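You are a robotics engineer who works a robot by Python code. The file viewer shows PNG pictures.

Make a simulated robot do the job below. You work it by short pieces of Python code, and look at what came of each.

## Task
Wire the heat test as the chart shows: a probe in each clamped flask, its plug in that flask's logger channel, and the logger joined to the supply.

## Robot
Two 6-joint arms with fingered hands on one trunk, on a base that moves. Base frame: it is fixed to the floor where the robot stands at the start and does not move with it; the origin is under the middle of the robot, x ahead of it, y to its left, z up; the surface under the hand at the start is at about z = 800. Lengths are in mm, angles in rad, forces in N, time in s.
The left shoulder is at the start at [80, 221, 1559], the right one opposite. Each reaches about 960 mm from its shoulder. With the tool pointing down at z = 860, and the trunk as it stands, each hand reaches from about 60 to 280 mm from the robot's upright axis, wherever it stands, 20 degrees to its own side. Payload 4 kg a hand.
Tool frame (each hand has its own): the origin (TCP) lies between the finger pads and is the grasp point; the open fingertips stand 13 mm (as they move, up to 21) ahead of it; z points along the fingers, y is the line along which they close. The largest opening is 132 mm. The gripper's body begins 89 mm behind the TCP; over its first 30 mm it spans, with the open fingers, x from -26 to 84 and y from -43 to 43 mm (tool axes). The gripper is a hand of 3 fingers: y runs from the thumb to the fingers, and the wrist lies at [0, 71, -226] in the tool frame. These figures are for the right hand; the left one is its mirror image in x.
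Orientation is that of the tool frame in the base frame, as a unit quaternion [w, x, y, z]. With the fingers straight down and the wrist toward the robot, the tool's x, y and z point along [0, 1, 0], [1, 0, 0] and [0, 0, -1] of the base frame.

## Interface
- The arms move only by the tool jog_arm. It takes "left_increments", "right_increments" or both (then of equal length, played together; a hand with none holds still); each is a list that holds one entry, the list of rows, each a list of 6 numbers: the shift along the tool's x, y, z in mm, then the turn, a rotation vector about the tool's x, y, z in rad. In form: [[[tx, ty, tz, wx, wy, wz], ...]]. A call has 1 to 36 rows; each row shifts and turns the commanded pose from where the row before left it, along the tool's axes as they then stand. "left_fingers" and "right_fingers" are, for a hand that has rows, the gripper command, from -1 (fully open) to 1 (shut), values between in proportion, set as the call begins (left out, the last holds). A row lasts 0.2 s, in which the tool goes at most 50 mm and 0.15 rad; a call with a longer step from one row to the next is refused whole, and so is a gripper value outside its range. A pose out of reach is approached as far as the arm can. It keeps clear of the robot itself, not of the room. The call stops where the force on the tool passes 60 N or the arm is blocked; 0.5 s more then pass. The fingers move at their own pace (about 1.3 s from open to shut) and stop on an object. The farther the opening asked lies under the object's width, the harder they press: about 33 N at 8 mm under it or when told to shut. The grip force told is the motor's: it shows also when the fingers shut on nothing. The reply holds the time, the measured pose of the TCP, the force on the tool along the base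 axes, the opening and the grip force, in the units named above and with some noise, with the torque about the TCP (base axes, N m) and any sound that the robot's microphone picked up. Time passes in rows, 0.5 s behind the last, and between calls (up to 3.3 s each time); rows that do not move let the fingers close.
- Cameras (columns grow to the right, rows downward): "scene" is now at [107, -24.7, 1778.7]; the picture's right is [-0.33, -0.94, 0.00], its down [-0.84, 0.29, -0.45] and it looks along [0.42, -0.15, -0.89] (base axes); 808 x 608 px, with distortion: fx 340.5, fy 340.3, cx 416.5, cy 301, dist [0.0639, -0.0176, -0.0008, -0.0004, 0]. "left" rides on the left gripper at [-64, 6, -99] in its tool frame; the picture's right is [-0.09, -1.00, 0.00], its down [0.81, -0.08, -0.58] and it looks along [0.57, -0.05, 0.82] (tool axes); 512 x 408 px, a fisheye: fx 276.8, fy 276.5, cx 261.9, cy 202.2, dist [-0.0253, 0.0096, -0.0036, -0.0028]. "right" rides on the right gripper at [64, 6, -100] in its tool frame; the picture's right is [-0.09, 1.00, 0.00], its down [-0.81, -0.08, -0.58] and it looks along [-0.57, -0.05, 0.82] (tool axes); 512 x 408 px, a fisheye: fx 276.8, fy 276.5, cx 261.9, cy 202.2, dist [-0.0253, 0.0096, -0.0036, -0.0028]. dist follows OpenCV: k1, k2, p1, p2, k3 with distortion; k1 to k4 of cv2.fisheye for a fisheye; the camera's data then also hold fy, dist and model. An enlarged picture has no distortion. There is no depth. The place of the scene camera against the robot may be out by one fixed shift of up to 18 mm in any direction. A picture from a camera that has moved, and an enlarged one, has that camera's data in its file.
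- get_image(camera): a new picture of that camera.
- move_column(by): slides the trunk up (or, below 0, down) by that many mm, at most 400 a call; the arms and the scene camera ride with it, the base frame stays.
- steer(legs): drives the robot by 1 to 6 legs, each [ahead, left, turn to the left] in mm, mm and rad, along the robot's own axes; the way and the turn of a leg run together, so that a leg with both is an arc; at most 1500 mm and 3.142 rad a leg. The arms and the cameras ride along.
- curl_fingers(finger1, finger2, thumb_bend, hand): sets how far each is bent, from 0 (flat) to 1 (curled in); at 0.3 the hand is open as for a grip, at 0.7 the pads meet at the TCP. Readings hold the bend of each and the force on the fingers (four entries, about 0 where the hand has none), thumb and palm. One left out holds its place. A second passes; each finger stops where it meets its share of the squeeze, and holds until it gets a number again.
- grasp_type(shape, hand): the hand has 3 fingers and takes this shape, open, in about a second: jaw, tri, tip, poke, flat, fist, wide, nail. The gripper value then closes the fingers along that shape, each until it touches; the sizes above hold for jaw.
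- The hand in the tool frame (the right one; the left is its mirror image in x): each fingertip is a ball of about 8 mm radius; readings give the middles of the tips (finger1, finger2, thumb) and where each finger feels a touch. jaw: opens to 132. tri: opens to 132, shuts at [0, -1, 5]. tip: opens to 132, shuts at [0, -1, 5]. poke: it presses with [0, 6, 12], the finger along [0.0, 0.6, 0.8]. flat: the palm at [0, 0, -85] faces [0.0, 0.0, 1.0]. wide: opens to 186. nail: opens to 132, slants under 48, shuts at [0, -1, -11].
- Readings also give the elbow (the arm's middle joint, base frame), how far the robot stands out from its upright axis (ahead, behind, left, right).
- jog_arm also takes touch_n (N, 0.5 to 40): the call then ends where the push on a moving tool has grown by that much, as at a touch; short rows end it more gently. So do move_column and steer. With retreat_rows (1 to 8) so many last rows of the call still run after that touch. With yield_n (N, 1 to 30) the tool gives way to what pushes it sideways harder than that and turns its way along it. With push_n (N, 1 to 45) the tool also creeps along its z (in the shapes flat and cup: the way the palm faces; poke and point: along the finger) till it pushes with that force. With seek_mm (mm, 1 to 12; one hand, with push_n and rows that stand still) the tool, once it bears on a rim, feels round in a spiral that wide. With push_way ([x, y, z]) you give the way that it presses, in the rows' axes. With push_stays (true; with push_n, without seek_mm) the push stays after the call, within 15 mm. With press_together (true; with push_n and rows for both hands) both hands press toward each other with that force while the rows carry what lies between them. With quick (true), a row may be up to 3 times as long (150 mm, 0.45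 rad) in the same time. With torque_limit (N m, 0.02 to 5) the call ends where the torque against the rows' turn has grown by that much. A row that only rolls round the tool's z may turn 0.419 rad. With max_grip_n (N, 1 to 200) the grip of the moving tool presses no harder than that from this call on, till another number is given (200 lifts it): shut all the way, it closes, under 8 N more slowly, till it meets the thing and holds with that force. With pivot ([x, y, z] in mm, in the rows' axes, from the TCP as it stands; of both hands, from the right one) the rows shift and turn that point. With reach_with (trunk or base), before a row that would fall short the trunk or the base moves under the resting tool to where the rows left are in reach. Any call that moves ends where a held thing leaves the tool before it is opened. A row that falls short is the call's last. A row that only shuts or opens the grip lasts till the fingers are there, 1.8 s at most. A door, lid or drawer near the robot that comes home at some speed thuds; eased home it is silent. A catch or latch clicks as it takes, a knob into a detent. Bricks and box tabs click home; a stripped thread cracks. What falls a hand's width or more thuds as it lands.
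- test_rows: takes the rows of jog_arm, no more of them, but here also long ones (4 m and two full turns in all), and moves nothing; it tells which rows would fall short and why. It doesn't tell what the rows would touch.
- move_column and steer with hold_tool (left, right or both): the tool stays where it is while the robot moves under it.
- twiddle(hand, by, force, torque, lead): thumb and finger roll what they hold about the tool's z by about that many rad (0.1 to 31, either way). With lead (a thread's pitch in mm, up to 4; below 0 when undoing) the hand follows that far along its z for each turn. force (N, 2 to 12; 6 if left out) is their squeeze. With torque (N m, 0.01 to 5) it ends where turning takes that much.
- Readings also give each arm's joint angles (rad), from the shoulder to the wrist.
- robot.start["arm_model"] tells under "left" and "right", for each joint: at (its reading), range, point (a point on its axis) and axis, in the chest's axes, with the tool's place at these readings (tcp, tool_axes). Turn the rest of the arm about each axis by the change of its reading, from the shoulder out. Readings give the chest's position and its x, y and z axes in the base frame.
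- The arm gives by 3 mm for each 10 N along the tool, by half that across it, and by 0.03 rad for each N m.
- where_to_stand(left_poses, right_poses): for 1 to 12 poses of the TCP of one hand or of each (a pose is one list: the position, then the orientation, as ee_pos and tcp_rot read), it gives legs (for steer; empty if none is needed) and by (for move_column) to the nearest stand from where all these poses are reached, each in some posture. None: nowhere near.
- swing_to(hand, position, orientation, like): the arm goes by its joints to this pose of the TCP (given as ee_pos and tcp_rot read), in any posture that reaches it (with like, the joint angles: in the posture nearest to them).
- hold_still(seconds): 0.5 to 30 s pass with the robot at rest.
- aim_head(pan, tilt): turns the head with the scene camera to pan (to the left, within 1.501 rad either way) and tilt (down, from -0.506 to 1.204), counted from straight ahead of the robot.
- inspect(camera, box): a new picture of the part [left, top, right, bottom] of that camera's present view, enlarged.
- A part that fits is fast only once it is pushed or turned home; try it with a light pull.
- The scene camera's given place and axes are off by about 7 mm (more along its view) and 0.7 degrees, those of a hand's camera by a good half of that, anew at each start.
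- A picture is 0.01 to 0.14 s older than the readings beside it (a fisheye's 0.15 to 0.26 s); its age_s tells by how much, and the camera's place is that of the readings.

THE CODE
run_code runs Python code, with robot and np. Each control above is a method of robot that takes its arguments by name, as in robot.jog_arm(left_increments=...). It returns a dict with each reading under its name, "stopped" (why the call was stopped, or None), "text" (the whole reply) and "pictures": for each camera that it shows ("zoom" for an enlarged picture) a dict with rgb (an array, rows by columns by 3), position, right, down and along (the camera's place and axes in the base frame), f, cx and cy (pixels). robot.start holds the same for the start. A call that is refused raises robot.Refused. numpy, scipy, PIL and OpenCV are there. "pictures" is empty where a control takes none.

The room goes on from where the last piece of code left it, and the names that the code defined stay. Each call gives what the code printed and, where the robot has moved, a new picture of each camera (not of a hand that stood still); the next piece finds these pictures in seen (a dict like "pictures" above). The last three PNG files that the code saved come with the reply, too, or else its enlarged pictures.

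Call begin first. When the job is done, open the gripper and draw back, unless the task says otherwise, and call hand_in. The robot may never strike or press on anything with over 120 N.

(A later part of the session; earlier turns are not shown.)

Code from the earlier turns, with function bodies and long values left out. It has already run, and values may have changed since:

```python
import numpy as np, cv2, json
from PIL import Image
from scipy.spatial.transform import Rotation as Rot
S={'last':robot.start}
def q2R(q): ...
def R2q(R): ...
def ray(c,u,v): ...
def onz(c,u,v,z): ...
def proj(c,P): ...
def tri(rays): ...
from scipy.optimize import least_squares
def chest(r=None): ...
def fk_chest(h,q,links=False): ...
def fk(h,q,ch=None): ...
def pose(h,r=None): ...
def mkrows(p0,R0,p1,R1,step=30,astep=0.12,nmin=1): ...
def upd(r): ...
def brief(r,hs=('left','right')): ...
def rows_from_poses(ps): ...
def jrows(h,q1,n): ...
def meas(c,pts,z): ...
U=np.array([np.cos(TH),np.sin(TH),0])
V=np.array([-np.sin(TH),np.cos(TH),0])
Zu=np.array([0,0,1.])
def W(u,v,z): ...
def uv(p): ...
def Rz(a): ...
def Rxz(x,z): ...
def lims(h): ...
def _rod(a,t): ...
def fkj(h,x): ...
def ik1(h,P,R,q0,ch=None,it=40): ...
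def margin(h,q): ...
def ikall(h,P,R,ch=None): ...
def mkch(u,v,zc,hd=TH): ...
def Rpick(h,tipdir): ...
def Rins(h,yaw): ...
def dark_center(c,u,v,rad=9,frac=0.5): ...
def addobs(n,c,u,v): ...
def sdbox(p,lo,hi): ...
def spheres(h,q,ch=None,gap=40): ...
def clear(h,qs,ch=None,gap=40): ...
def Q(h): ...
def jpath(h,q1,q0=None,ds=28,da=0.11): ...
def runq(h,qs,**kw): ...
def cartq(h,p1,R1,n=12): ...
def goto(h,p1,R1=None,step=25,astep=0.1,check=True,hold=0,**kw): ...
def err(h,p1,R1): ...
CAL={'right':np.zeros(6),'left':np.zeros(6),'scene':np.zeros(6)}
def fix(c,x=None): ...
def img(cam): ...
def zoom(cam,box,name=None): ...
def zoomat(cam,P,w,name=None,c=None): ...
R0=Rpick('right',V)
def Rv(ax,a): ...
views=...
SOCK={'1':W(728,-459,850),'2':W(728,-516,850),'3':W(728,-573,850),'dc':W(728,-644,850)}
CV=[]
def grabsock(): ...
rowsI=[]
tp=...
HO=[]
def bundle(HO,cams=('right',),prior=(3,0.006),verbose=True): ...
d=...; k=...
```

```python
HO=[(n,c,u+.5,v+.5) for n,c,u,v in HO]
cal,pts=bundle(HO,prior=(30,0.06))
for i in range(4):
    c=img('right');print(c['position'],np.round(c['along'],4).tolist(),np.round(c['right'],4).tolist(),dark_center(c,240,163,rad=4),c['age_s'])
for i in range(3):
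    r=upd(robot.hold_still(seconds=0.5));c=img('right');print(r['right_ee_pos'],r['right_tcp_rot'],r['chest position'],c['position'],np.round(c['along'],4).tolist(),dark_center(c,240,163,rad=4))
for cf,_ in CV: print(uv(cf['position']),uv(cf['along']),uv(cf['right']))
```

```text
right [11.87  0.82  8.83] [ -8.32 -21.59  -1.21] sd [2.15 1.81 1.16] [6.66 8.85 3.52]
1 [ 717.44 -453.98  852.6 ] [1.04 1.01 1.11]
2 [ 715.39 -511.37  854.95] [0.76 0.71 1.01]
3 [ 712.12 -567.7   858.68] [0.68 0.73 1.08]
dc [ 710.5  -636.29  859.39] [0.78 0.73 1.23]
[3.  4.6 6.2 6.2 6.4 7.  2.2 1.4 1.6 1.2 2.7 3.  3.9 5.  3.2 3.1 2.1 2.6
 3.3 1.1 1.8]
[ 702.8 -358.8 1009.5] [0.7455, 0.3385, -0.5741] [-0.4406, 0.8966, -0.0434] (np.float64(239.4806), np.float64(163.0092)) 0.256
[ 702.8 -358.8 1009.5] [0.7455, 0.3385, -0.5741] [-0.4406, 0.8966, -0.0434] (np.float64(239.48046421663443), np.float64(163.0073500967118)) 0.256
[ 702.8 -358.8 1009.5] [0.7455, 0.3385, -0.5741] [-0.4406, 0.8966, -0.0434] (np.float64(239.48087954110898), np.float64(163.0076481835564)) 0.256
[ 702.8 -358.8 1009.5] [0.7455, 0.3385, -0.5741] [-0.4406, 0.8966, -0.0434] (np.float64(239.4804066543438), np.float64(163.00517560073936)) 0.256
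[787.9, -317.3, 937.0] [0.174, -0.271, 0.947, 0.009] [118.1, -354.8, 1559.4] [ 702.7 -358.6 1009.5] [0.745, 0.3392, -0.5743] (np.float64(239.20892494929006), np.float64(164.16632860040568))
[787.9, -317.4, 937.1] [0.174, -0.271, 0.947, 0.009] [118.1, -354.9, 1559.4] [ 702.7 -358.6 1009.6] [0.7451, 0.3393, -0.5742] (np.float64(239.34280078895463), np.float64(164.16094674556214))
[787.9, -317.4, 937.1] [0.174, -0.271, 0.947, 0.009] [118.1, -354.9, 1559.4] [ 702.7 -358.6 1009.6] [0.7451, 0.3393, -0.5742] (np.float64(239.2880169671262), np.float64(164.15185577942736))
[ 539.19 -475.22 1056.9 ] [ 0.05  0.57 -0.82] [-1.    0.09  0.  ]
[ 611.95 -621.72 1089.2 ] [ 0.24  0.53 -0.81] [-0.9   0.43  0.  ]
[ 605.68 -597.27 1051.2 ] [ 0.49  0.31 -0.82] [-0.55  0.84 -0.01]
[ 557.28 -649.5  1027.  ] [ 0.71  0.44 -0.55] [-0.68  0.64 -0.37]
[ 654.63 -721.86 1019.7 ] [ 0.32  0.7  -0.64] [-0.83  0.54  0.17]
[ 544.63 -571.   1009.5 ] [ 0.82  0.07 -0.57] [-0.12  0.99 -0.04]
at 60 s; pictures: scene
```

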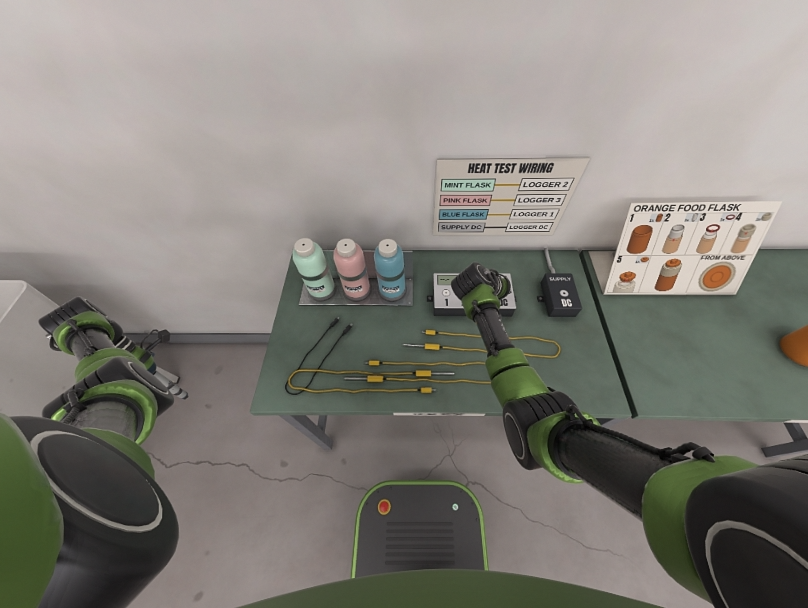

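```python
def settle(t=1.5): return upd(robot.hold_still(seconds=t))
def findhole(cam,P,w=70,c=None,rad=None,name=None):
    z=zoomat(cam,P,w,name,c);u,v=proj(fix(z),P)[0]
    g=cv2.GaussianBlur(cv2.cvtColor(z['rgb'],cv2.COLOR_RGB2GRAY).astype(np.float32),(0,0),1)
    mm=z['f']/((P-z['position'])@z['along'])
    dog=cv2.GaussianBlur(g,(0,0),5*mm)-cv2.GaussianBlur(g,(0,0),1.3*mm)
    yy,xx=np.mgrid[:g.shape[0],:g.shape[1]];dog[np.hypot(xx-u,yy-v)>11*mm]=-999
    v,u=np.unravel_index(dog.argmax(),dog.shape);sc=dog.max()
    u,v=dark_center(z,u,v,rad=int(rad or 4.5*mm))
    return z,u+.5,v+.5,sc
SOCK={'1':W(721,-457,852),'2':W(721,-514,852),'3':W(721,-572,852),'dc':W(721,-644,852)}
HO=[];th=[]
def grab2():
    settle(2.0);c=img('right');row=[]
    for n,P in SOCK.items():
        u,v=proj(c,P)[0];t=np.zeros((120,120,3),np.uint8)
        if 30<u<482 and 30<v<378:
            z,u,v,sc=findhole('right',P,c=c);HO.append((n,z,u,v))
            im=z['rgb'].copy();cv2.drawMarker(im,(int(u),int(v)),(255,0,0),cv2.MARKER_CROSS,60,3);t=cv2.resize(im,(120,120));cv2.putText(t,str(len(HO)-1),(2,14),0,.5,(255,0,0),1)
        row.append(t)
    th.append(np.vstack(row))
grab2()
for P,R in views[::-1][1:]+[(W(600,-470,930),Rz(-0.2)@R0)]:
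    r=goto('right',P,R);grab2()
Image.fromarray(np.hstack(th)).save('a.png')
```

```text
at 81 s; pictures: scene, right, a.png
```

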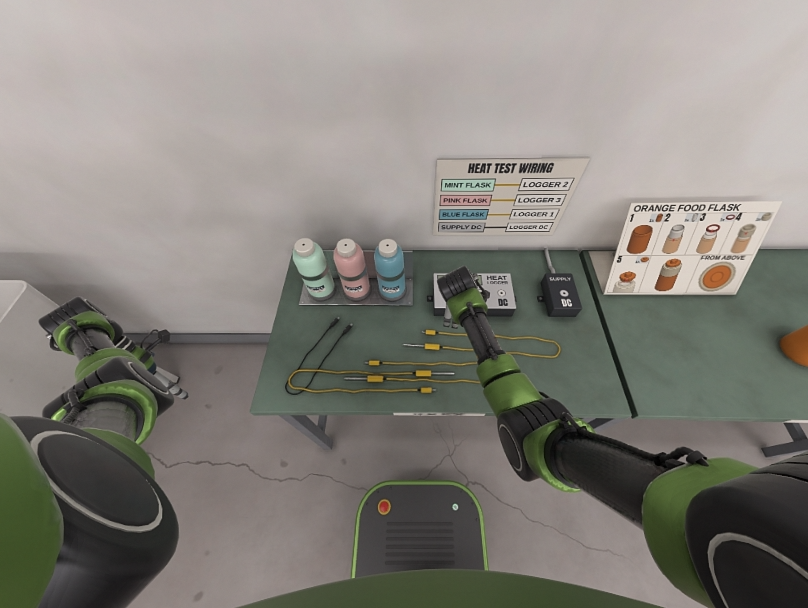

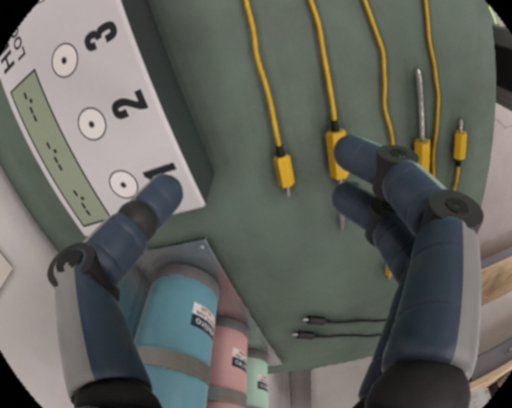

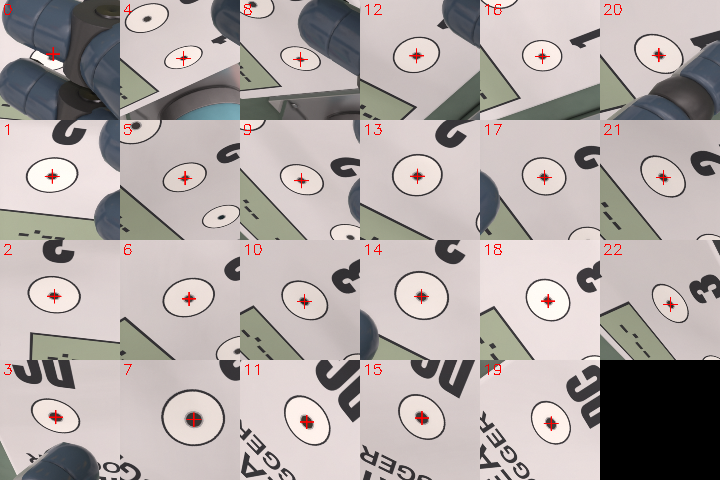

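```python
HO=HO[1:]
cal,pts=bundle(HO)
for n,c,u,v in HO: print(n,uv(onz(c,u,v,852))[:2],end=' | ')
```

```text
right [ 2.32 -2.29  5.88] [ 3.56  0.56 -1.9 ] sd [1.15 1.15 0.75] [3.89 4.52 2.95]
1 [ 713.48 -462.69  853.71] [0.77 1.1  1.14]
2 [ 713.29 -517.44  853.31] [0.7  0.7  0.96]
3 [ 713.01 -572.38  853.43] [0.66 0.59 0.95]
dc [ 712.48 -642.19  853.9 ] [0.68 0.59 1.03]
[1.3 1.2 1.2 0.6 0.3 0.3 0.3 0.4 0.5 0.5 0.3 1.4 1.6 1.5 1.5 0.7 0.7 0.7
 0.7 0.7 0.7 0.4]
2 [ 717.52 -517.8 ] | 3 [ 717.3  -575.28] | dc [ 717.03 -648.53] | 1 [ 717.79 -455.12] | 2 [ 717.37 -512.54] | 3 [ 716.97 -569.82] | dc [ 716.41 -642.5 ] | 1 [ 719.49 -455.68] | 2 [ 719.09 -513.37] | 3 [ 718.7  -570.95] | dc [ 718.17 -644.03] | 1 [ 719.8  -458.45] | 2 [ 719.41 -516.16] | 3 [ 719.04 -573.82] | dc [ 718.55 -647.05] | 1 [ 718.88 -458.52] | 2 [ 718.41 -515.47] | 3 [ 717.96 -572.33] | dc [ 717.34 -644.51] | 1 [ 721.8  -461.62] | 2 [ 721.16 -519.05] | 3 [ 720.51 -576.16] |
at 81 s; pictures: none, as the robot has not moved
```

```python
CAL['right']=cal['right'];SOCK=pts
def gapcmd(g): return float(np.clip(1-2*g/131.8,-1,1))
r=goto('right',W(560,-415,880),Rpick('right',V),right_fingers=gapcmd(44));settle()
c=img('right');p,R=pose('right')
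z=zoom('right',[130,40,390,260]);im=z['rgb'].copy();zf=fix(z)
for t in S['last']['right_fingertips']:
    P=p+R@np.array(t);u,v=proj(zf,P)[0];rr=8*zf['f']/((P-zf['position'])@zf['along'])
    cv2.circle(im,(int(u),int(v)),int(rr),(255,0,0),1)
Image.fromarray(im).save('a.png')
ZA=zoomat('right',W(545,-405,811),150,'b.png',c);ZP=zoomat('right',W(590,-415,811),90,'c.png',c)
print(uv(p),S['last']['right_fingertips'])
```

```text
[ 559.48 -413.98  877.4 ] [[12.2, 29.7, 5.3], [-12.5, 30.5, 5.1], [-0.1, -31.4, 3.9]]
at 84 s; pictures: scene, right, a.png, b.png, c.png
```

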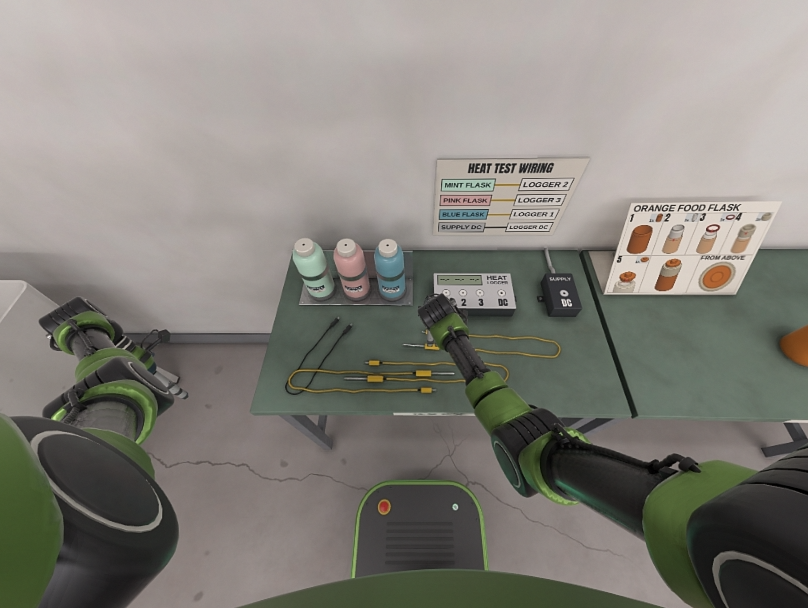

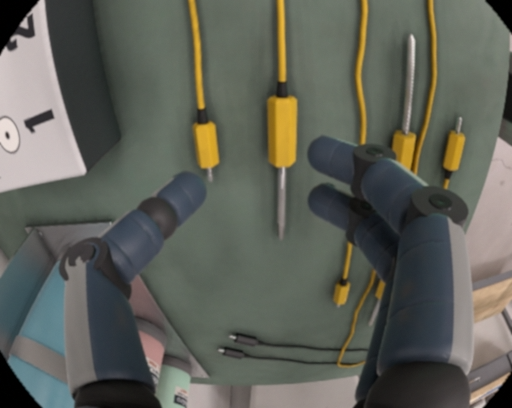

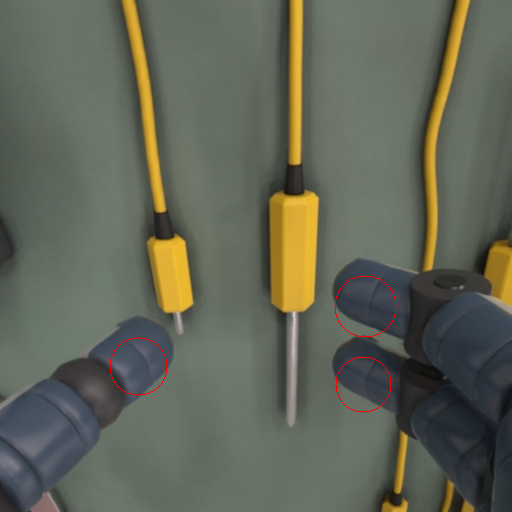

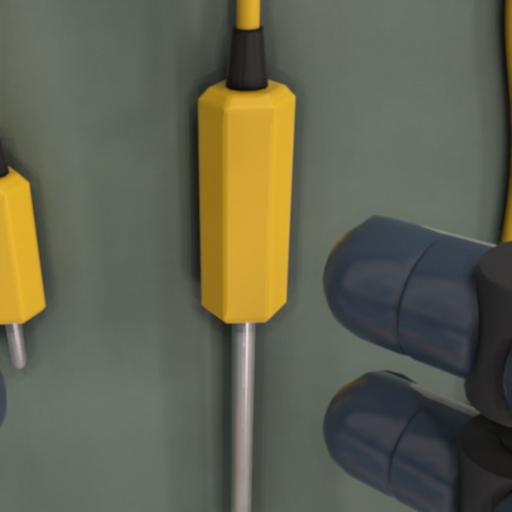

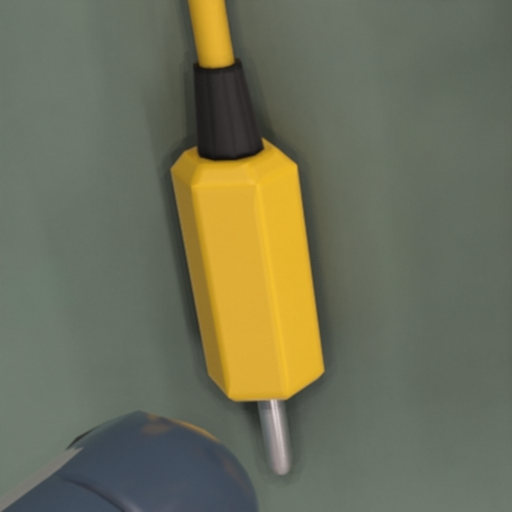

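```python
def onplane(c,u,v,p0,n):
    o,d=ray(c,u,v);return o+d*((p0-o)@n)/(d@n)
for nm,cc in (('cal',zf),('raw',z)):
    print(nm)
    for n,(u,v),x in [('th tip',(143,347),0),('th j1',(88,390),0),('th j2',(10,470),0),('f1 tip',(363,289),12),('f1 j',(440,312),12),('f2 tip',(361,366),-12),('f2 j',(425,392),-12)]:
        P=onplane(cc,u,v,p+R[:,0]*x,R[:,0]);print(n,R.T@(P-p))
for zt in (803,):
    a=fix(ZA);b=fix(ZP)
    f=lambda c,u,v,z:uv(onz(c,u,v,z))
    print('probe corners',[f(a,u,v,zt+8) for u,v in ((198,98),(296,97),(202,304),(288,301))],'top',[f(a,u,v,zt+16) for u,v in ((223,109),(273,108),(224,323),(268,322))])
    print('tip',f(zf,291,427,zt+8))
    print('plug corners',[f(b,u,v,zt+7) for u,v in ((171,168),(298,166),(208,374),(325,371))],'top',[f(b,u,v,zt+14) for u,v in ((191,186),(258,183),(230,400),(287,399))],'pin',f(b,281,475,zt+7))
```

```text
cal
th tip [ -0.   -32.51  13.99]
th j1 [  0.   -42.47  -5.34]
th j2 [  0.   -50.25 -31.52]
f1 tip [12.   31.17 15.65]
f1 j [12.   46.41 -0.37]
f2 tip [-12.    31.2   13.31]
f2 j [-12.    45.71  -0.89]
raw
th tip [ -0.   -35.65   9.97]
th j1 [  0.   -45.91  -9.66]
th j2 [ -0.   -53.97 -36.34]
f1 tip [12.   29.51 11.96]
f1 j [12.   45.14 -4.4 ]
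f2 tip [-12.    29.33   8.67]
f2 j [-12.    44.08  -5.75]
probe corners [array([ 551.63, -439.09,  811.  ]), array([ 534.31, -437.55,  811.  ]), array([ 554.29, -398.71,  811.  ]), array([ 536.76, -397.65,  811.  ])] top [array([ 547.54, -438.86,  819.  ]), array([ 539.09, -438.19,  819.  ]), array([ 550.17, -398.16,  819.  ]), array([ 541.53, -397.52,  819.  ])]
tip [ 550.29 -328.93  811.  ]
plug corners [array([ 598.97, -427.75,  810.  ]), array([ 584.56, -426.55,  810.  ]), array([ 600.86, -401.83,  810.  ]), array([ 586.34, -400.8 ,  810.  ])] top [array([ 595.2 , -427.78,  817.  ]), array([ 587.83, -427.39,  817.  ]), array([ 596.87, -401.52,  817.  ]), array([ 590.03, -400.97,  817.  ])] pin [ 594.83 -386.6   810.  ]
at 84 s; pictures: none, as the robot has not moved
```

```python
R0=Rpick('right',V)
r=goto('right',W(610,-290,870),R0,right_fingers=gapcmd(30))
r=goto('right',W(610,-290,835),R0);settle(1)
print(uv(pose('right')[0]))
r=upd(robot.jog_arm(right_increments=[[[0,0,1.5,0,0,0]]*24],touch_n=2.5));print(r['stopped']);brief(r,['right'])
r=settle(1);print(r['text']);print(uv(pose('right')[0]))
zt_=zoom('right',[170,100,350,260],'a.png')
zs=zoomat('scene',W(610,-290,825),110,'b.png')
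```

```text
Traceback (most recent call last):
  File "code23", line 3, in <module>
    r=goto('right',W(610,-290,870),R0,right_fingers=gapcmd(30))
  File "code14", line 13, in goto
    assert m>0.03,('joint margin',m,qs[-1])
           ^^^^^^
AssertionError: ('joint margin', -9, array([-0.58,  0.8 ,  0.  ,  0.18, -0.79, -0.49, -1.95]))
at 84 s; pictures: none, as the robot has not moved
```

```python
ql=np.array([0.6,0.1,0,1.9,0,-1.0,0]);qs=jpath('left',ql);print([uv(fk('left',q)[0]).round() for q in qs[::3]],clear('left',qs,gap=132))
r=runq('left',qs,left_fingers=gapcmd(60));brief(r,['left'])
r=goto('right',W(560,-415,930),R0)
r=upd(robot.move_column(by=-200,hold_tool='right'));brief(r);print(r['chest position'],uv(pose('right')[0]),uv(pose('left')[0]))
```

```text
[array([406., 272., 938.]), array([467., 292., 951.]), array([523., 297., 994.]), array([ 566.,  285., 1059.]), array([ 589.,  261., 1133.]), array([ 595.,  229., 1208.])] {}
t=88.0 stop=None
 left: p=[ 497.1  390.2 1254.4] F=[0.4 0.2 0.8] M=[0.0, 0.0, 0.03] gap=59.3 grip=0.1 q=[0.599, 0.106, 0.0, 1.895, -0.002, -1.009, -0.002]
t=92.7 stop=None
 left: p=[ 496.8  390.7 1055.2] F=[ 0.4 -0.8  0.7] M=[-0.02, -0.03, 0.01] gap=59.3 grip=0.0 q=[0.599, 0.106, 0.0, 1.895, 0.003, -1.004, 0.0]
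 right: p=[ 665.2 -207.2  931.2] F=[ 0.  -0.1 -0.3] M=[0.0, 0.01, 0.0] gap=43.9 grip=0.0 q=[-0.412, 0.29, 0.0, 1.831, -0.265, -1.47, -2.798]
[116.8, -356.8, 1358.9] [ 559.27 -415.5   931.2 ] [ 598.04  204.45 1055.2 ]
at 93 s; pictures: scene, right, left
```

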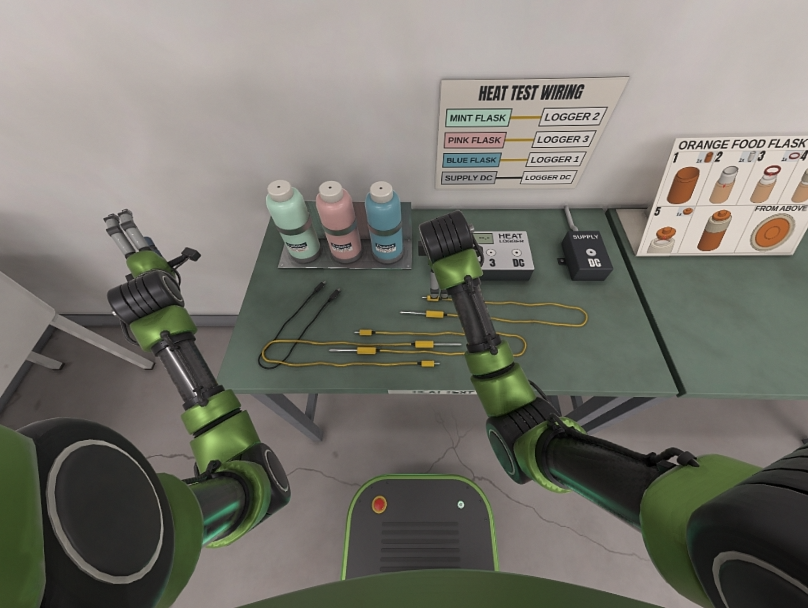

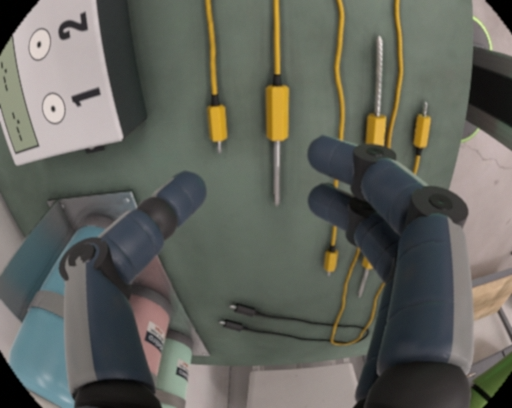

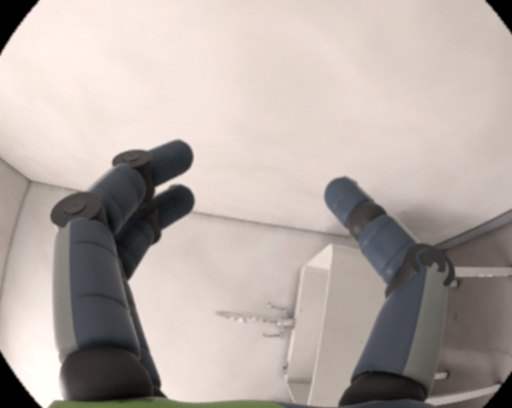

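```python
r=goto('right',W(610,-300,880),R0,right_fingers=gapcmd(30))
r=goto('right',W(610,-300,838),R0);settle(1)
print(uv(pose('right')[0]))
r=upd(robot.jog_arm(right_increments=[[[0,0,1.5,0,0,0]]*26],touch_n=2.5));print(r['stopped']);brief(r,['right'])
r=settle(1);print(r['text']);print(uv(pose('right')[0]))
zt_=zoom('right',[170,100,350,260],'a.png')
zs=zoomat('scene',W(610,-300,835),110,'b.png')
```

```text
[ 609.64 -299.85  839.  ]
stopped in row 18 (right hand): the force on the tool changed by as much as was asked; the commanded pose now lies on the row's line, as far along as the tool got
t=100.7 stop=stopped in row 18 (right hand): the force on the tool changed by as much as was asked; the commanded pose now lies on the row's line, as far along as the tool got
 right: p=[676.8 -80.7 814.9] F=[ 0.3 -0.4  0.9] M=[-0.03, 0.02, 0.03] gap=30.0 grip=0.1 q=[-0.562, 0.487, 0.0, 1.183, -0.396, -1.08, -2.496]
time_s: 101.7
left_ee_pos: [496.2, 389.8, 1054.7]
left_tcp_rot: [0.235, 0.206, 0.63, 0.711]
left_ft_force: [0.1, -0.1, 0.3]
left_mean force: [0.12, 0.15, 0.22]
left_moment: [-0.04, -0.02, -0.04]
left_finger_gap: 59.3
left_gripper_force: 0.0
left_shape: jaw
left_bend: [0.52, 0.52, 0.52]
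left_finger forces: [0.0, 0.0, 0.0, 0.0, 0.0, 0.0]
left_fingertips: [[-12.3, 36.8, 6.2], [12.3, 37.2, 5.5], [-0.2, -38.7, 4.2]]
left_joint angles: [0.599, 0.103, 0.0, 1.895, 0.002, -1.002, 0.002]
left_elbow: [160.8, -64.0, 990.0]
right_ee_pos: [676.8, -80.7, 814.9]
right_tcp_rot: [-0.001, 0.816, -0.578, -0.002]
right_ft_force: [-0.9, -0.5, 0.1]
right_mean force: [0.15, -0.23, -0.02]
right_moment: [-0.02, -0.05, 0.01]
right_finger_gap: 29.9
right_gripper_force: 0.0
right_shape: jaw
right_bend: [0.61, 0.61, 0.61]
right_finger forces: [0.0, 0.0, 0.0, 0.0, 0.3, 0.0]
right_fingertips: [[11.9, 22.8, 4.7], [-13.1, 22.4, 5.0], [0.5, -24.0, 4.2]]
right_joint angles: [-0.562, 0.487, 0.0, 1.182, -0.394, -1.08, -2.498]
right_elbow: [393.9, -376.7, 1045.8]
trunk travel left (down, up): [-612.0, 228.0]
robot x, y, heading: [111.5, -357.3, 0.334]
stands out: [687.0, 290.0, 603.0, 318.0]
chest position: [116.1, -356.5, 1360.3]
chest axes: [[0.9436, 0.331, -0.0024], [-0.331, 0.9436, -0.0013], [0.0018, 0.002, 1.0]]
head pan, tilt: [0.0, 1.0]
[ 612.05 -299.95  814.9 ]
at 102 s; pictures: scene, right, a.png, b.png
```

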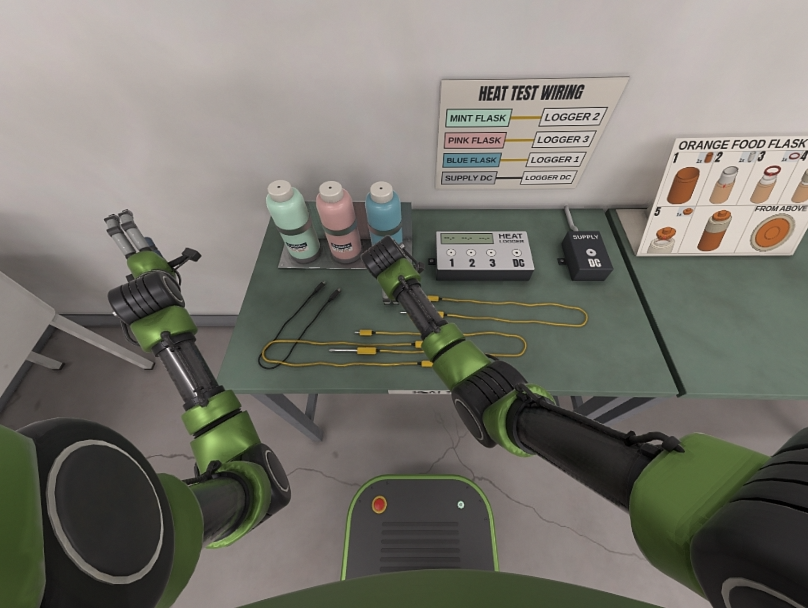

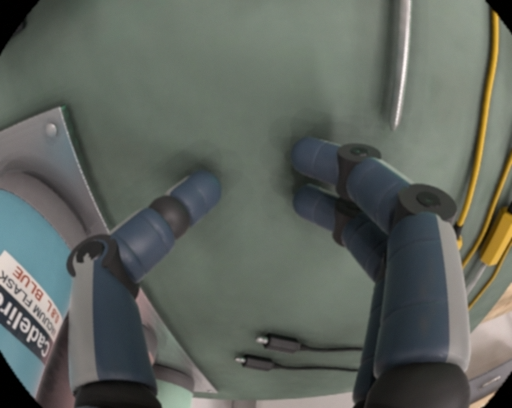

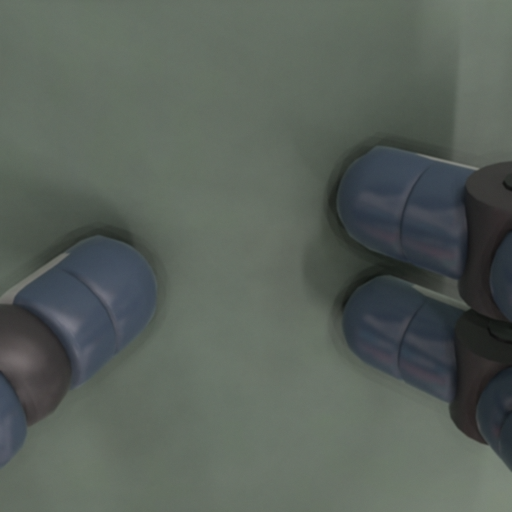

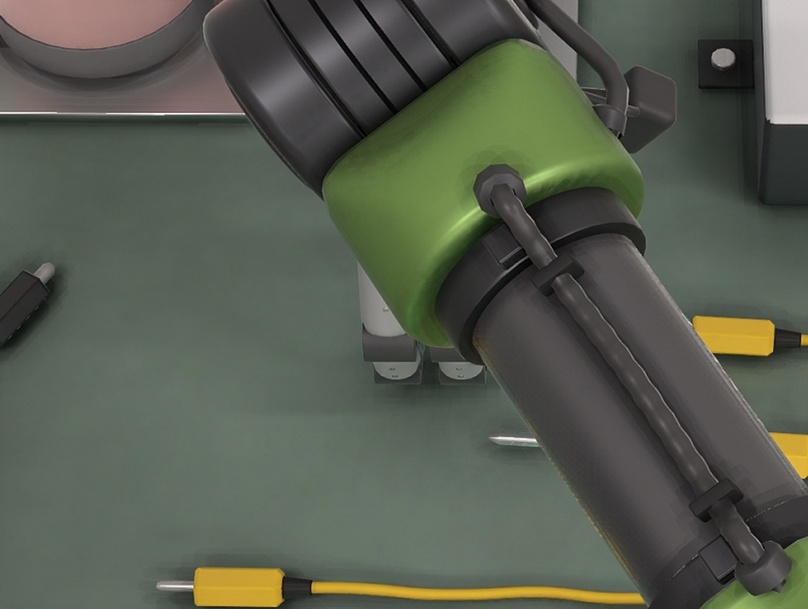

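```python
ZT=814.5
r=goto('right',W(610,-300,900),R0)
r=goto('right',W(500,-400,900),R0,right_fingers=gapcmd(130));settle(2)
cs=dict(robot.start['pictures']['right']);cs['cam']='right'
c=img('right');S['cflip']=c
def crop(c,u,v,w=24,k=8):
    M=np.array([[k,0,-(u-w/2)*k+k/2-.5],[0,k,-(v-w/2)*k+k/2-.5]]);return cv2.warpAffine(c['rgb'],M,(w*k,w*k),flags=cv2.INTER_CUBIC)
G={'tipB':W(455,-483,810),'pinB':W(405,-428,809),'pinA':W(594,-387,809)}
ims=[];S['ctr']={}
for cc,nm in ((cs,'s'),(c,'f')):
    row=[]
    for n,P in G.items():
        u,v=np.round(proj(fix(cc),P)[0]);S['ctr'][nm,n]=(u,v);im=crop(cc,u,v,30,10);cv2.drawMarker(im,(150,150),(255,0,0),cv2.MARKER_CROSS,10,1);row.append(im)
    ims.append(np.hstack(row))
Image.fromarray(np.vstack(ims)).save('a.png');print(S['ctr'])
```

```text
{('s', 'tipB'): (np.float64(256.0), np.float64(194.0)), ('s', 'pinB'): (np.float64(184.0), np.float64(168.0)), ('s', 'pinA'): (np.float64(362.0), np.float64(45.0)), ('f', 'tipB'): (np.float64(315.0), np.float64(1.0)), ('f', 'pinB'): (np.float64(387.0), np.float64(81.0)), ('f', 'pinA'): (np.float64(139.0), np.float64(154.0))}
at 107 s; pictures: scene, right, a.png
```

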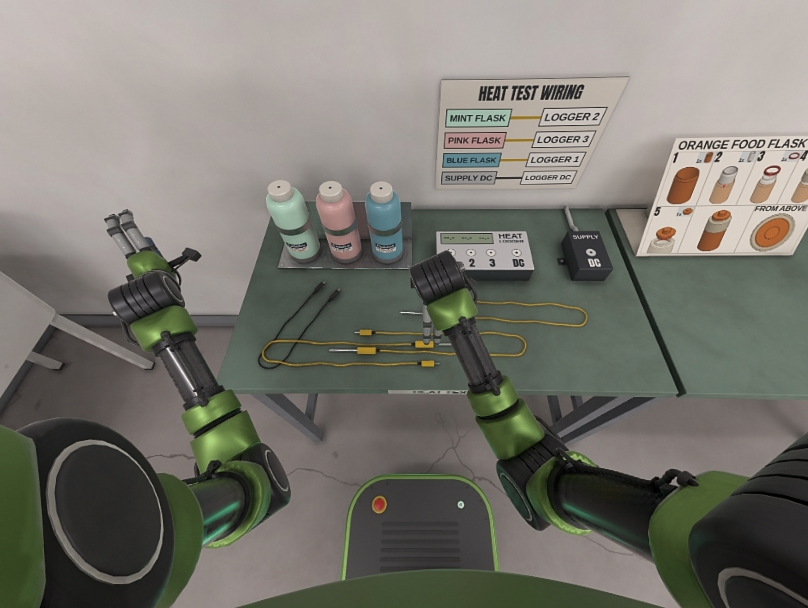

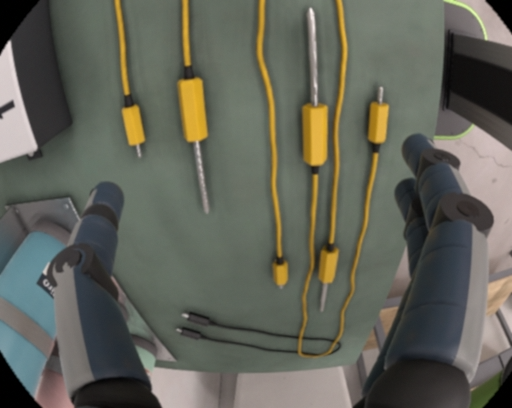

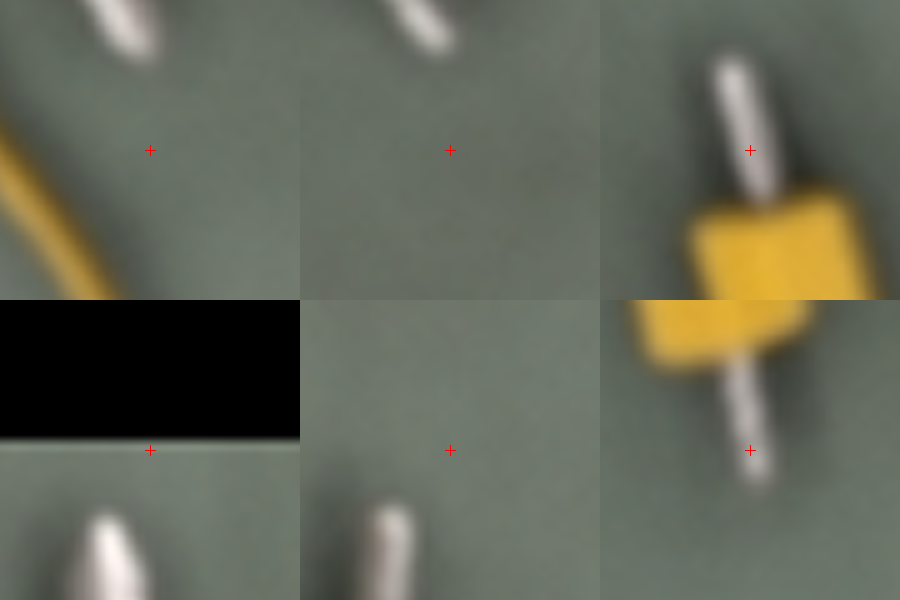

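```python
ex=[('s','tipB',150,60),('s','pinB',145,53),('s','pinA',127,55),('f','tipB',103,212),('f','pinB',94,204),('f','pinA',159,188)]
H2=list(HO)
for nm,n,x,y in ex:
    u,v=S['ctr'][nm,n];H2.append((n,cs if nm=='s' else c,u+(x-150)/10+.5,v+(y-150)/10+.5))
H2.append(('pinA',ZP,281,475));H2.append(('tipA',z,291,427));H2.append(('tipA',zt_,*proj(zt_,onz(zt_,256,256,800))[0]));H2=H2[:-1]
H2.append(('tipA',c,207,214))
print(dark_center(cs,506,101,rad=3));H2.append(('1',cs,*(np.array(dark_center(cs,506,101,rad=3))+.5)))
cal2,pts2=bundle(H2)
for nm,x in (('old',CAL['right']),('new',cal2['right'])):
    cc=fix(z,x);out=[]
    for n,(u,v),xx in [('th tip',(143,347),0),('f1 tip',(363,289),12),('f2 tip',(361,366),-12)]:
        P=onplane(cc,u,v,p+R[:,0]*xx,R[:,0]);out.append(R.T@(P-p))
    print(nm,out)
```

```text
(np.float64(507.4868073878628), np.float64(101.4703166226913))
right [ 2.89 -0.55  5.87] [ 7.22 -3.8   0.77] sd [0.81 0.92 0.74] [3.51 3.02 2.69]
1 [ 715.26 -461.4   852.83] [0.48 0.64 1.02]
2 [ 714.01 -517.35  853.91] [0.53 0.63 0.93]
3 [ 713.41 -572.34  854.25] [0.52 0.52 0.87]
dc [ 712.6  -642.12  854.88] [0.6  0.49 0.91]
pinA [ 597.69 -380.84  802.78] [0.64 0.67 1.73]
pinB [ 407.13 -421.63  804.89] [1.06 0.63 2.45]
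tipA [ 551.11 -322.31  806.17] [0.69 2.1  2.6 ]
tipB [ 456.82 -478.35  804.12] [0.58 0.98 2.79]
[1.3 1.4 1.6 0.7 0.1 0.2 0.5 0.7 0.5 0.4 0.2 1.1 1.6 1.6 1.7 1.  0.8 0.7
 0.7 1.3 0.6 0.5 0.2 0.2 0.1 0.1 0.1 1.  1.  1.1 1.1 0.9]
old [array([ -0.  , -32.51,  13.99]), array([12.  , 31.17, 15.65]), array([-12.  ,  31.2 ,  13.31])]
new [array([ -0.  , -31.99,  11.71]), array([12.  , 30.68, 12.46]), array([-12.  ,  30.76,  11.  ])]
at 107 s; pictures: none, as the robot has not moved
```

```python
CAL['right']=cal2['right'];SOCK={n:pts2[n] for n in ('1','2','3','dc')};TZ=796.8
from scipy.optimize import minimize
DIM={'probe':dict(R=9.2,L=46,pin=70,pr=2.5),'plug':dict(R=7.7,L=30,pin=14,pr=1.75),'dc':dict(R=7.0,L=28,pin=10,pr=2.75)}
def hexpts(cen,a,Rr,L,roll=0,up=Zu,ch=1.2):
    s=np.cross(up,a);s/=np.linalg.norm(s);n=np.cross(a,s);out=[]
    for l,r_ in ((-L/2,Rr-ch),(-L/2+ch,Rr),(L/2-ch,Rr),(L/2,Rr-ch)):
        for k in range(6): out.append(cen+a*l+r_*(np.cos(k*np.pi/3+roll)*s+np.sin(k*np.pi/3+roll)*n))
    return np.array(out)
def ymask(rgb):
    hsv=cv2.cvtColor(rgb,cv2.COLOR_RGB2HSV);return ((hsv[...,0]>14)&(hsv[...,0]<32)&(hsv[...,1]>120)&(hsv[...,2]>70))
def kmask(rgb):
    a=rgb.astype(int);return (a[...,1]-a[...,0]<3)&(a.max(2)<85)&(a[...,2]-a[...,0]<12)
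def hullmask(cf,P,shape):
    h=cv2.convexHull((proj(cf,P)*16).astype(np.int32));m=np.zeros(shape,np.uint8);cv2.fillConvexPoly(m,h,255,cv2.LINE_AA,4);return m/255.
def draw(c,kind,cen,a,im=None,roll=0,up=Zu,col=(255,0,0)):
    cf=fix(c);im=c['rgb'].copy() if im is None else im;d=DIM[kind]
    h=cv2.convexHull(proj(cf,hexpts(cen,a,d['R'],d['L'],roll,up)).astype(np.int32));cv2.polylines(im,[h],True,col,1)
    q=proj(cf,[cen+a*d['L']/2,cen+a*(d['L']/2+d['pin'])]).astype(int);cv2.line(im,tuple(q[0]),tuple(q[1]),col,1);return im
def fitflat(c,kind,cen,yaw,dims=False):
    cf=fix(c);d=DIM[kind];M=(kmask if kind=='dc' else ymask)(c['rgb']).astype(np.uint8)
    mm=cf['f']/((cen-cf['position'])@cf['along']);k=int(5.5*mm)|1
    M=cv2.morphologyEx(M,cv2.MORPH_CLOSE,np.ones((3,3),np.uint8))
    M=cv2.morphologyEx(M,cv2.MORPH_OPEN,cv2.getStructuringElement(cv2.MORPH_ELLIPSE,(k,k)))
    n,lab,st,ce=cv2.connectedComponentsWithStats(M);i=1+np.argmin(np.linalg.norm(ce[1:]-proj(cf,cen)[0],axis=1));M=(lab==i).astype(float)
    c0_=onz(cf,*ce[i],TZ+d['R']*.866)
    def un(x):
        Rr,L=(d['R']+x[3],d['L']+x[4]) if dims else (d['R'],d['L'])
        return np.array([c0_[0]+x[0],c0_[1]+x[1],TZ+Rr*.866]),Rz(yaw+x[2]/30)@U,Rr,L
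    f=lambda x:np.abs(hullmask(cf,hexpts(*un(x)),M.shape)-M).sum()/M.sum()
    n=5 if dims else 3
    s=minimize(f,np.zeros(n),method='Nelder-Mead',options=dict(initial_simplex=np.vstack([np.zeros(n),np.eye(n)*1.5]),xatol=.03,fatol=1e-4))
    cen,a,Rr,L=un(s.x);print(kind,'cen',uv(cen),'yaw',round(np.degrees(yaw+s.x[2]/30),1),'R,L',round(Rr,2),round(L,2),'misfit',round(s.fun,3))
    return cen,a
r=goto('right',W(545,-412,860),Rpick('right',Rz(-0.06)@V),right_fingers=gapcmd(70));settle(2)
c=img('right')
za=zoomat('right',W(545,-412,805),130,None,c);zp=zoomat('right',W(594,-409,804),100,None,c)
cenA,aA=fitflat(za,'probe',W(545,-412,805),np.pi/2-.06,dims=True)
cenP,aP=fitflat(zp,'plug',W(594,-409,804),np.pi/2-.06,dims=True)
Image.fromarray(np.hstack([draw(za,'probe',cenA,aA),draw(zp,'plug',cenP,aP)])).save('a.png')
```

```text
probe cen [ 543.62 -413.79  804.73] yaw 85.9 R,L 9.16 44.69 misfit 0.031
plug cen [ 594.97 -409.27  803.4 ] yaw 86.0 R,L 7.62 28.37 misfit 0.042
at 110 s; pictures: scene, right, a.png
```

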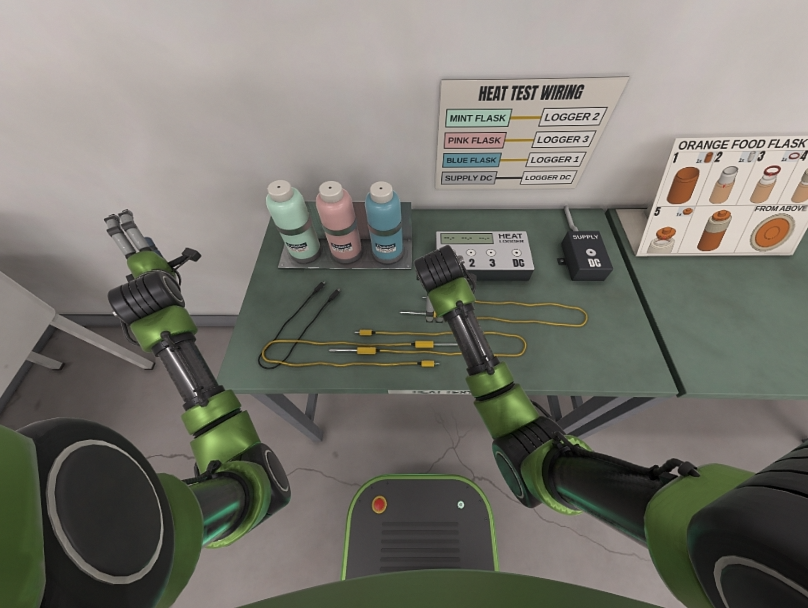

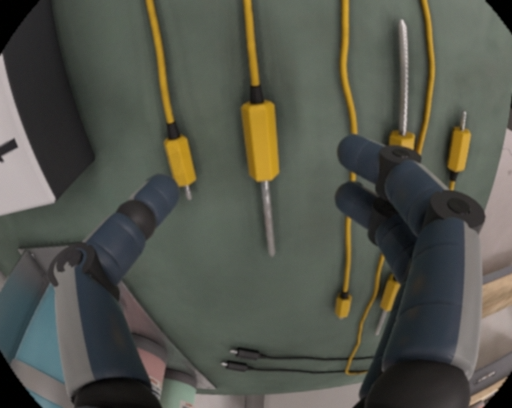

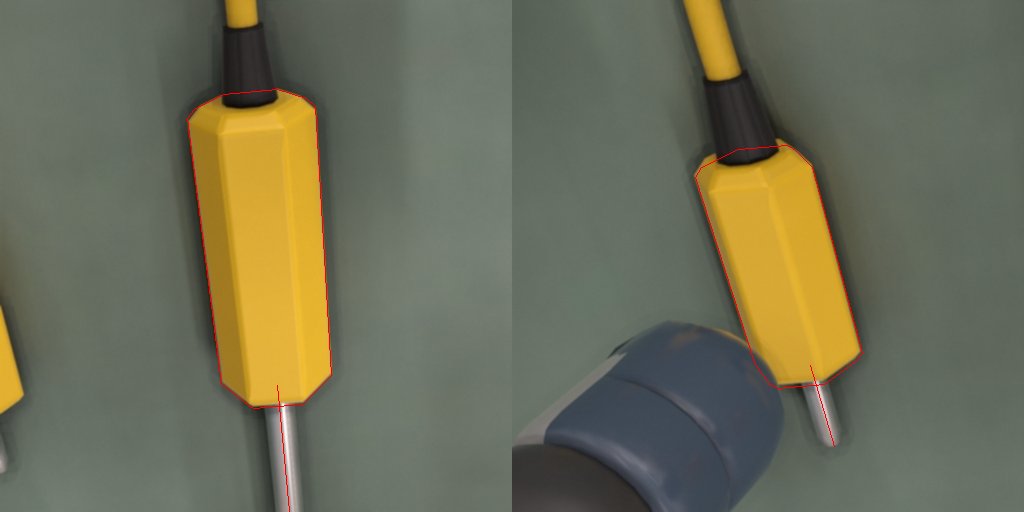

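```python
DIM['plug']['R']=7.55
def precise(h,P,R,tol=0.6,n=3,**kw):
    for i in range(n):
        r=goto(h,P,R,hold=2,**kw);p,Rm=pose(h)
        if r['stopped']: break
        if np.linalg.norm(p-P)<tol and Rot.from_matrix(Rm@R.T).magnitude()<0.008:break
    return r
Rg=Rpick('right',aA);Pg=cenA-3*aA;Pg[2]=835
r=goto('right',Pg+[0,0,10],Rg,right_fingers=gapcmd(30),hold=3)
r=precise('right',Pg,Rg);print(err('right',Pg,Rg))
Pg[2]=819;r=goto('right',Pg,Rg,step=4,touch_n=4);print(err('right',Pg,Rg))
settle(1);zoom('right',[170,100,350,260],'a.png')
r=upd(robot.jog_arm(right_increments=[[[0,0,0.6,0,0,0]]*12],touch_n=2.5));print(r['stopped']);settle(1);print(err('right',Pg,Rg),uv(pose('right')[0]))
zoom('right',[170,100,350,260],'b.png');
```

```text
(array([0.16, 0.  , 0.1 ]), array([-2., -3., -4.]))
(array([-1.19, -1.11,  1.2 ]), array([6., 1., 5.]))
stopped in row 12 (right hand): the force on the tool changed by as much as was asked; the commanded pose now lies on the row's line, as far along as the tool got
(array([-1.15, -0.7 , -4.  ]), array([6., 1., 5.])) [ 542.26 -417.48  815.  ]
at 121 s; pictures: scene, right, a.png, b.png
```

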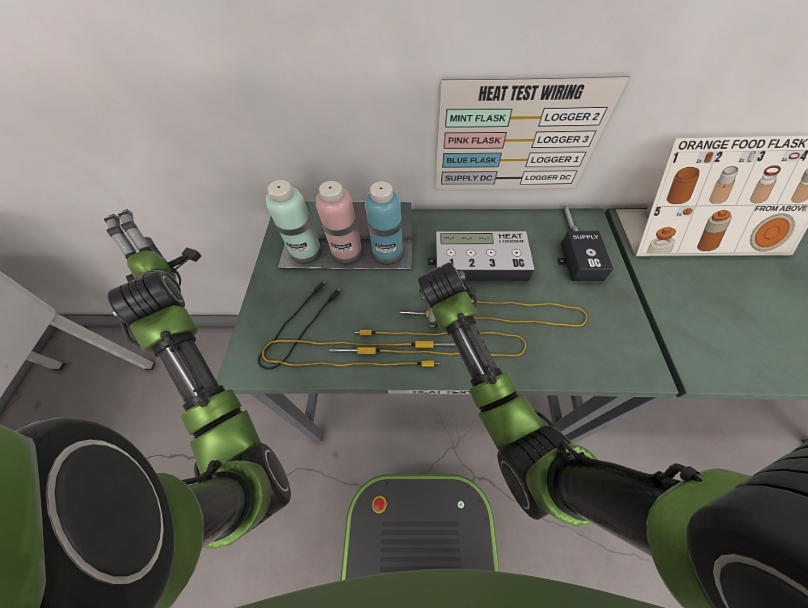

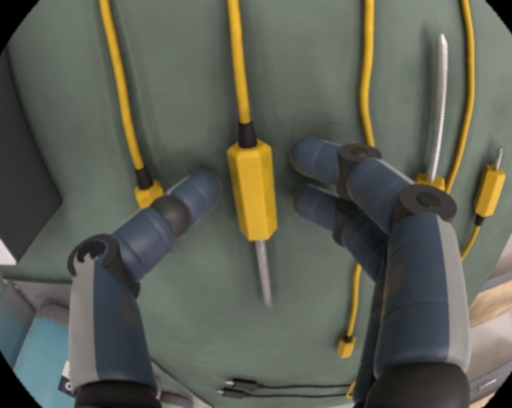

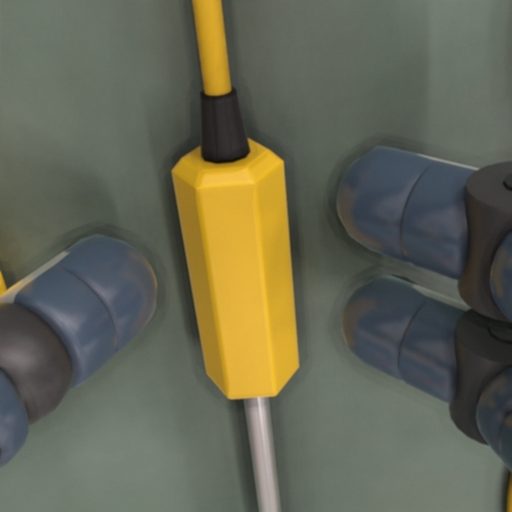

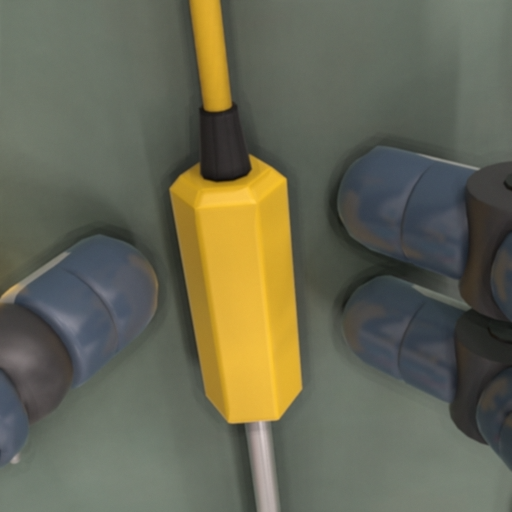

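```python
zb=zoom('right',[170,100,350,260]);zf=fix(zb);p,R=pose('right')
for n,(u,v) in dict(f1=(338,202),f2=(343,325),th=(158,287),rearL=(170,187),rearR=(288,178),frontL=(205,393),frontR=(302,389)).items():
    print(n,R.T@(onz(zf,u,v,804.6)-p))
print(R.T@(cenA-p))
cen2,a2=fitflat(zb,'probe',cenA,np.radians(86));print(R.T@(cen2-p))
```

```text
f1 [12.15 16.17 10.32]
f2 [-11.8   16.28  10.45]
th [ -0.91 -15.    10.42]
rearL [17.15 -9.89 10.31]
rearR [16.94  8.58 10.3 ]
frontL [-25.23 -10.28  10.55]
frontR [-25.94   8.14  10.54]
[-3.72 -1.1  10.29]
probe cen [ 543.53 -412.73  804.77] yaw 85.9 R,L 9.2 46 misfit 0.075
[-4.77 -0.94 10.26]
at 121 s; pictures: 178_zoom.png
```

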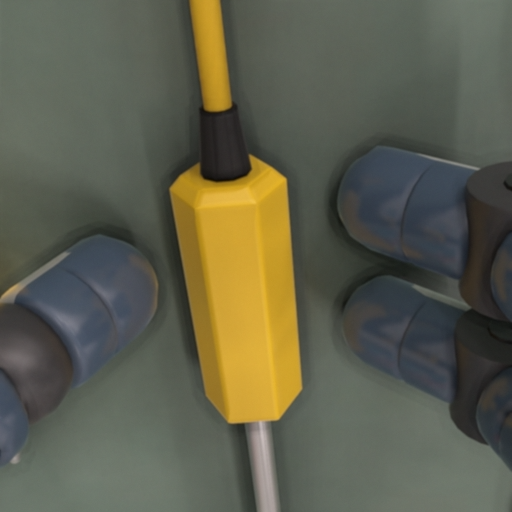

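```python
def jog(h,rows,**kw): return upd(robot.jog_arm(**{h+'_increments':[[[float(x) for x in r_] for r_ in rows]]},**kw))
r=jog('right',[[-1,-1,-0.3,0,0,0],[0]*6])
r=jog('right',[[0]*6]*6,right_fingers=1.0,max_grip_n=15);brief(r,['right']);print(r['right_fingertips'],r['right_finger forces'])
zoom('right',[170,100,350,260],'a.png')
r=jog('right',[[0,0,-6,0,0,0]]*7);r=settle(1);brief(r,['right']);print(r['right_fingertips'],r['right_finger forces'])
zh=zoom('right',[150,100,370,320],'b.png')
```

```text
t=123.4 stop=None
 right: p=[ 651.1 -212.5  815.2] F=[0.2 0.7 1.6] M=[-0.02, -0.05, -0.05] gap=14.2 grip=5.4 q=[-0.429, 0.169, 0.0, 1.644, -0.33, -1.192, -2.62]
[[11.8, 14.1, 5.4], [-12.4, 13.9, 4.8], [-0.6, -16.1, 4.8]] [2.1, 1.9, 0.1, 0.0, 4.7, 0.0]
t=125.7 stop=None
 right: p=[ 651.3 -213.3  828.6] F=[0.5 1.  1.4] M=[0.0, -0.01, -0.01] gap=0.0 grip=9.9 q=[-0.428, 0.175, 0.0, 1.677, -0.325, -1.229, -2.635]
[[12.2, 4.1, 5.5], [-12.1, 4.0, 4.3], [0.1, -3.0, 3.4]] [0.0, 0.0, 0.1, 0.1, 0.1, 0.0]
at 126 s; pictures: scene, right, a.png, b.png
```

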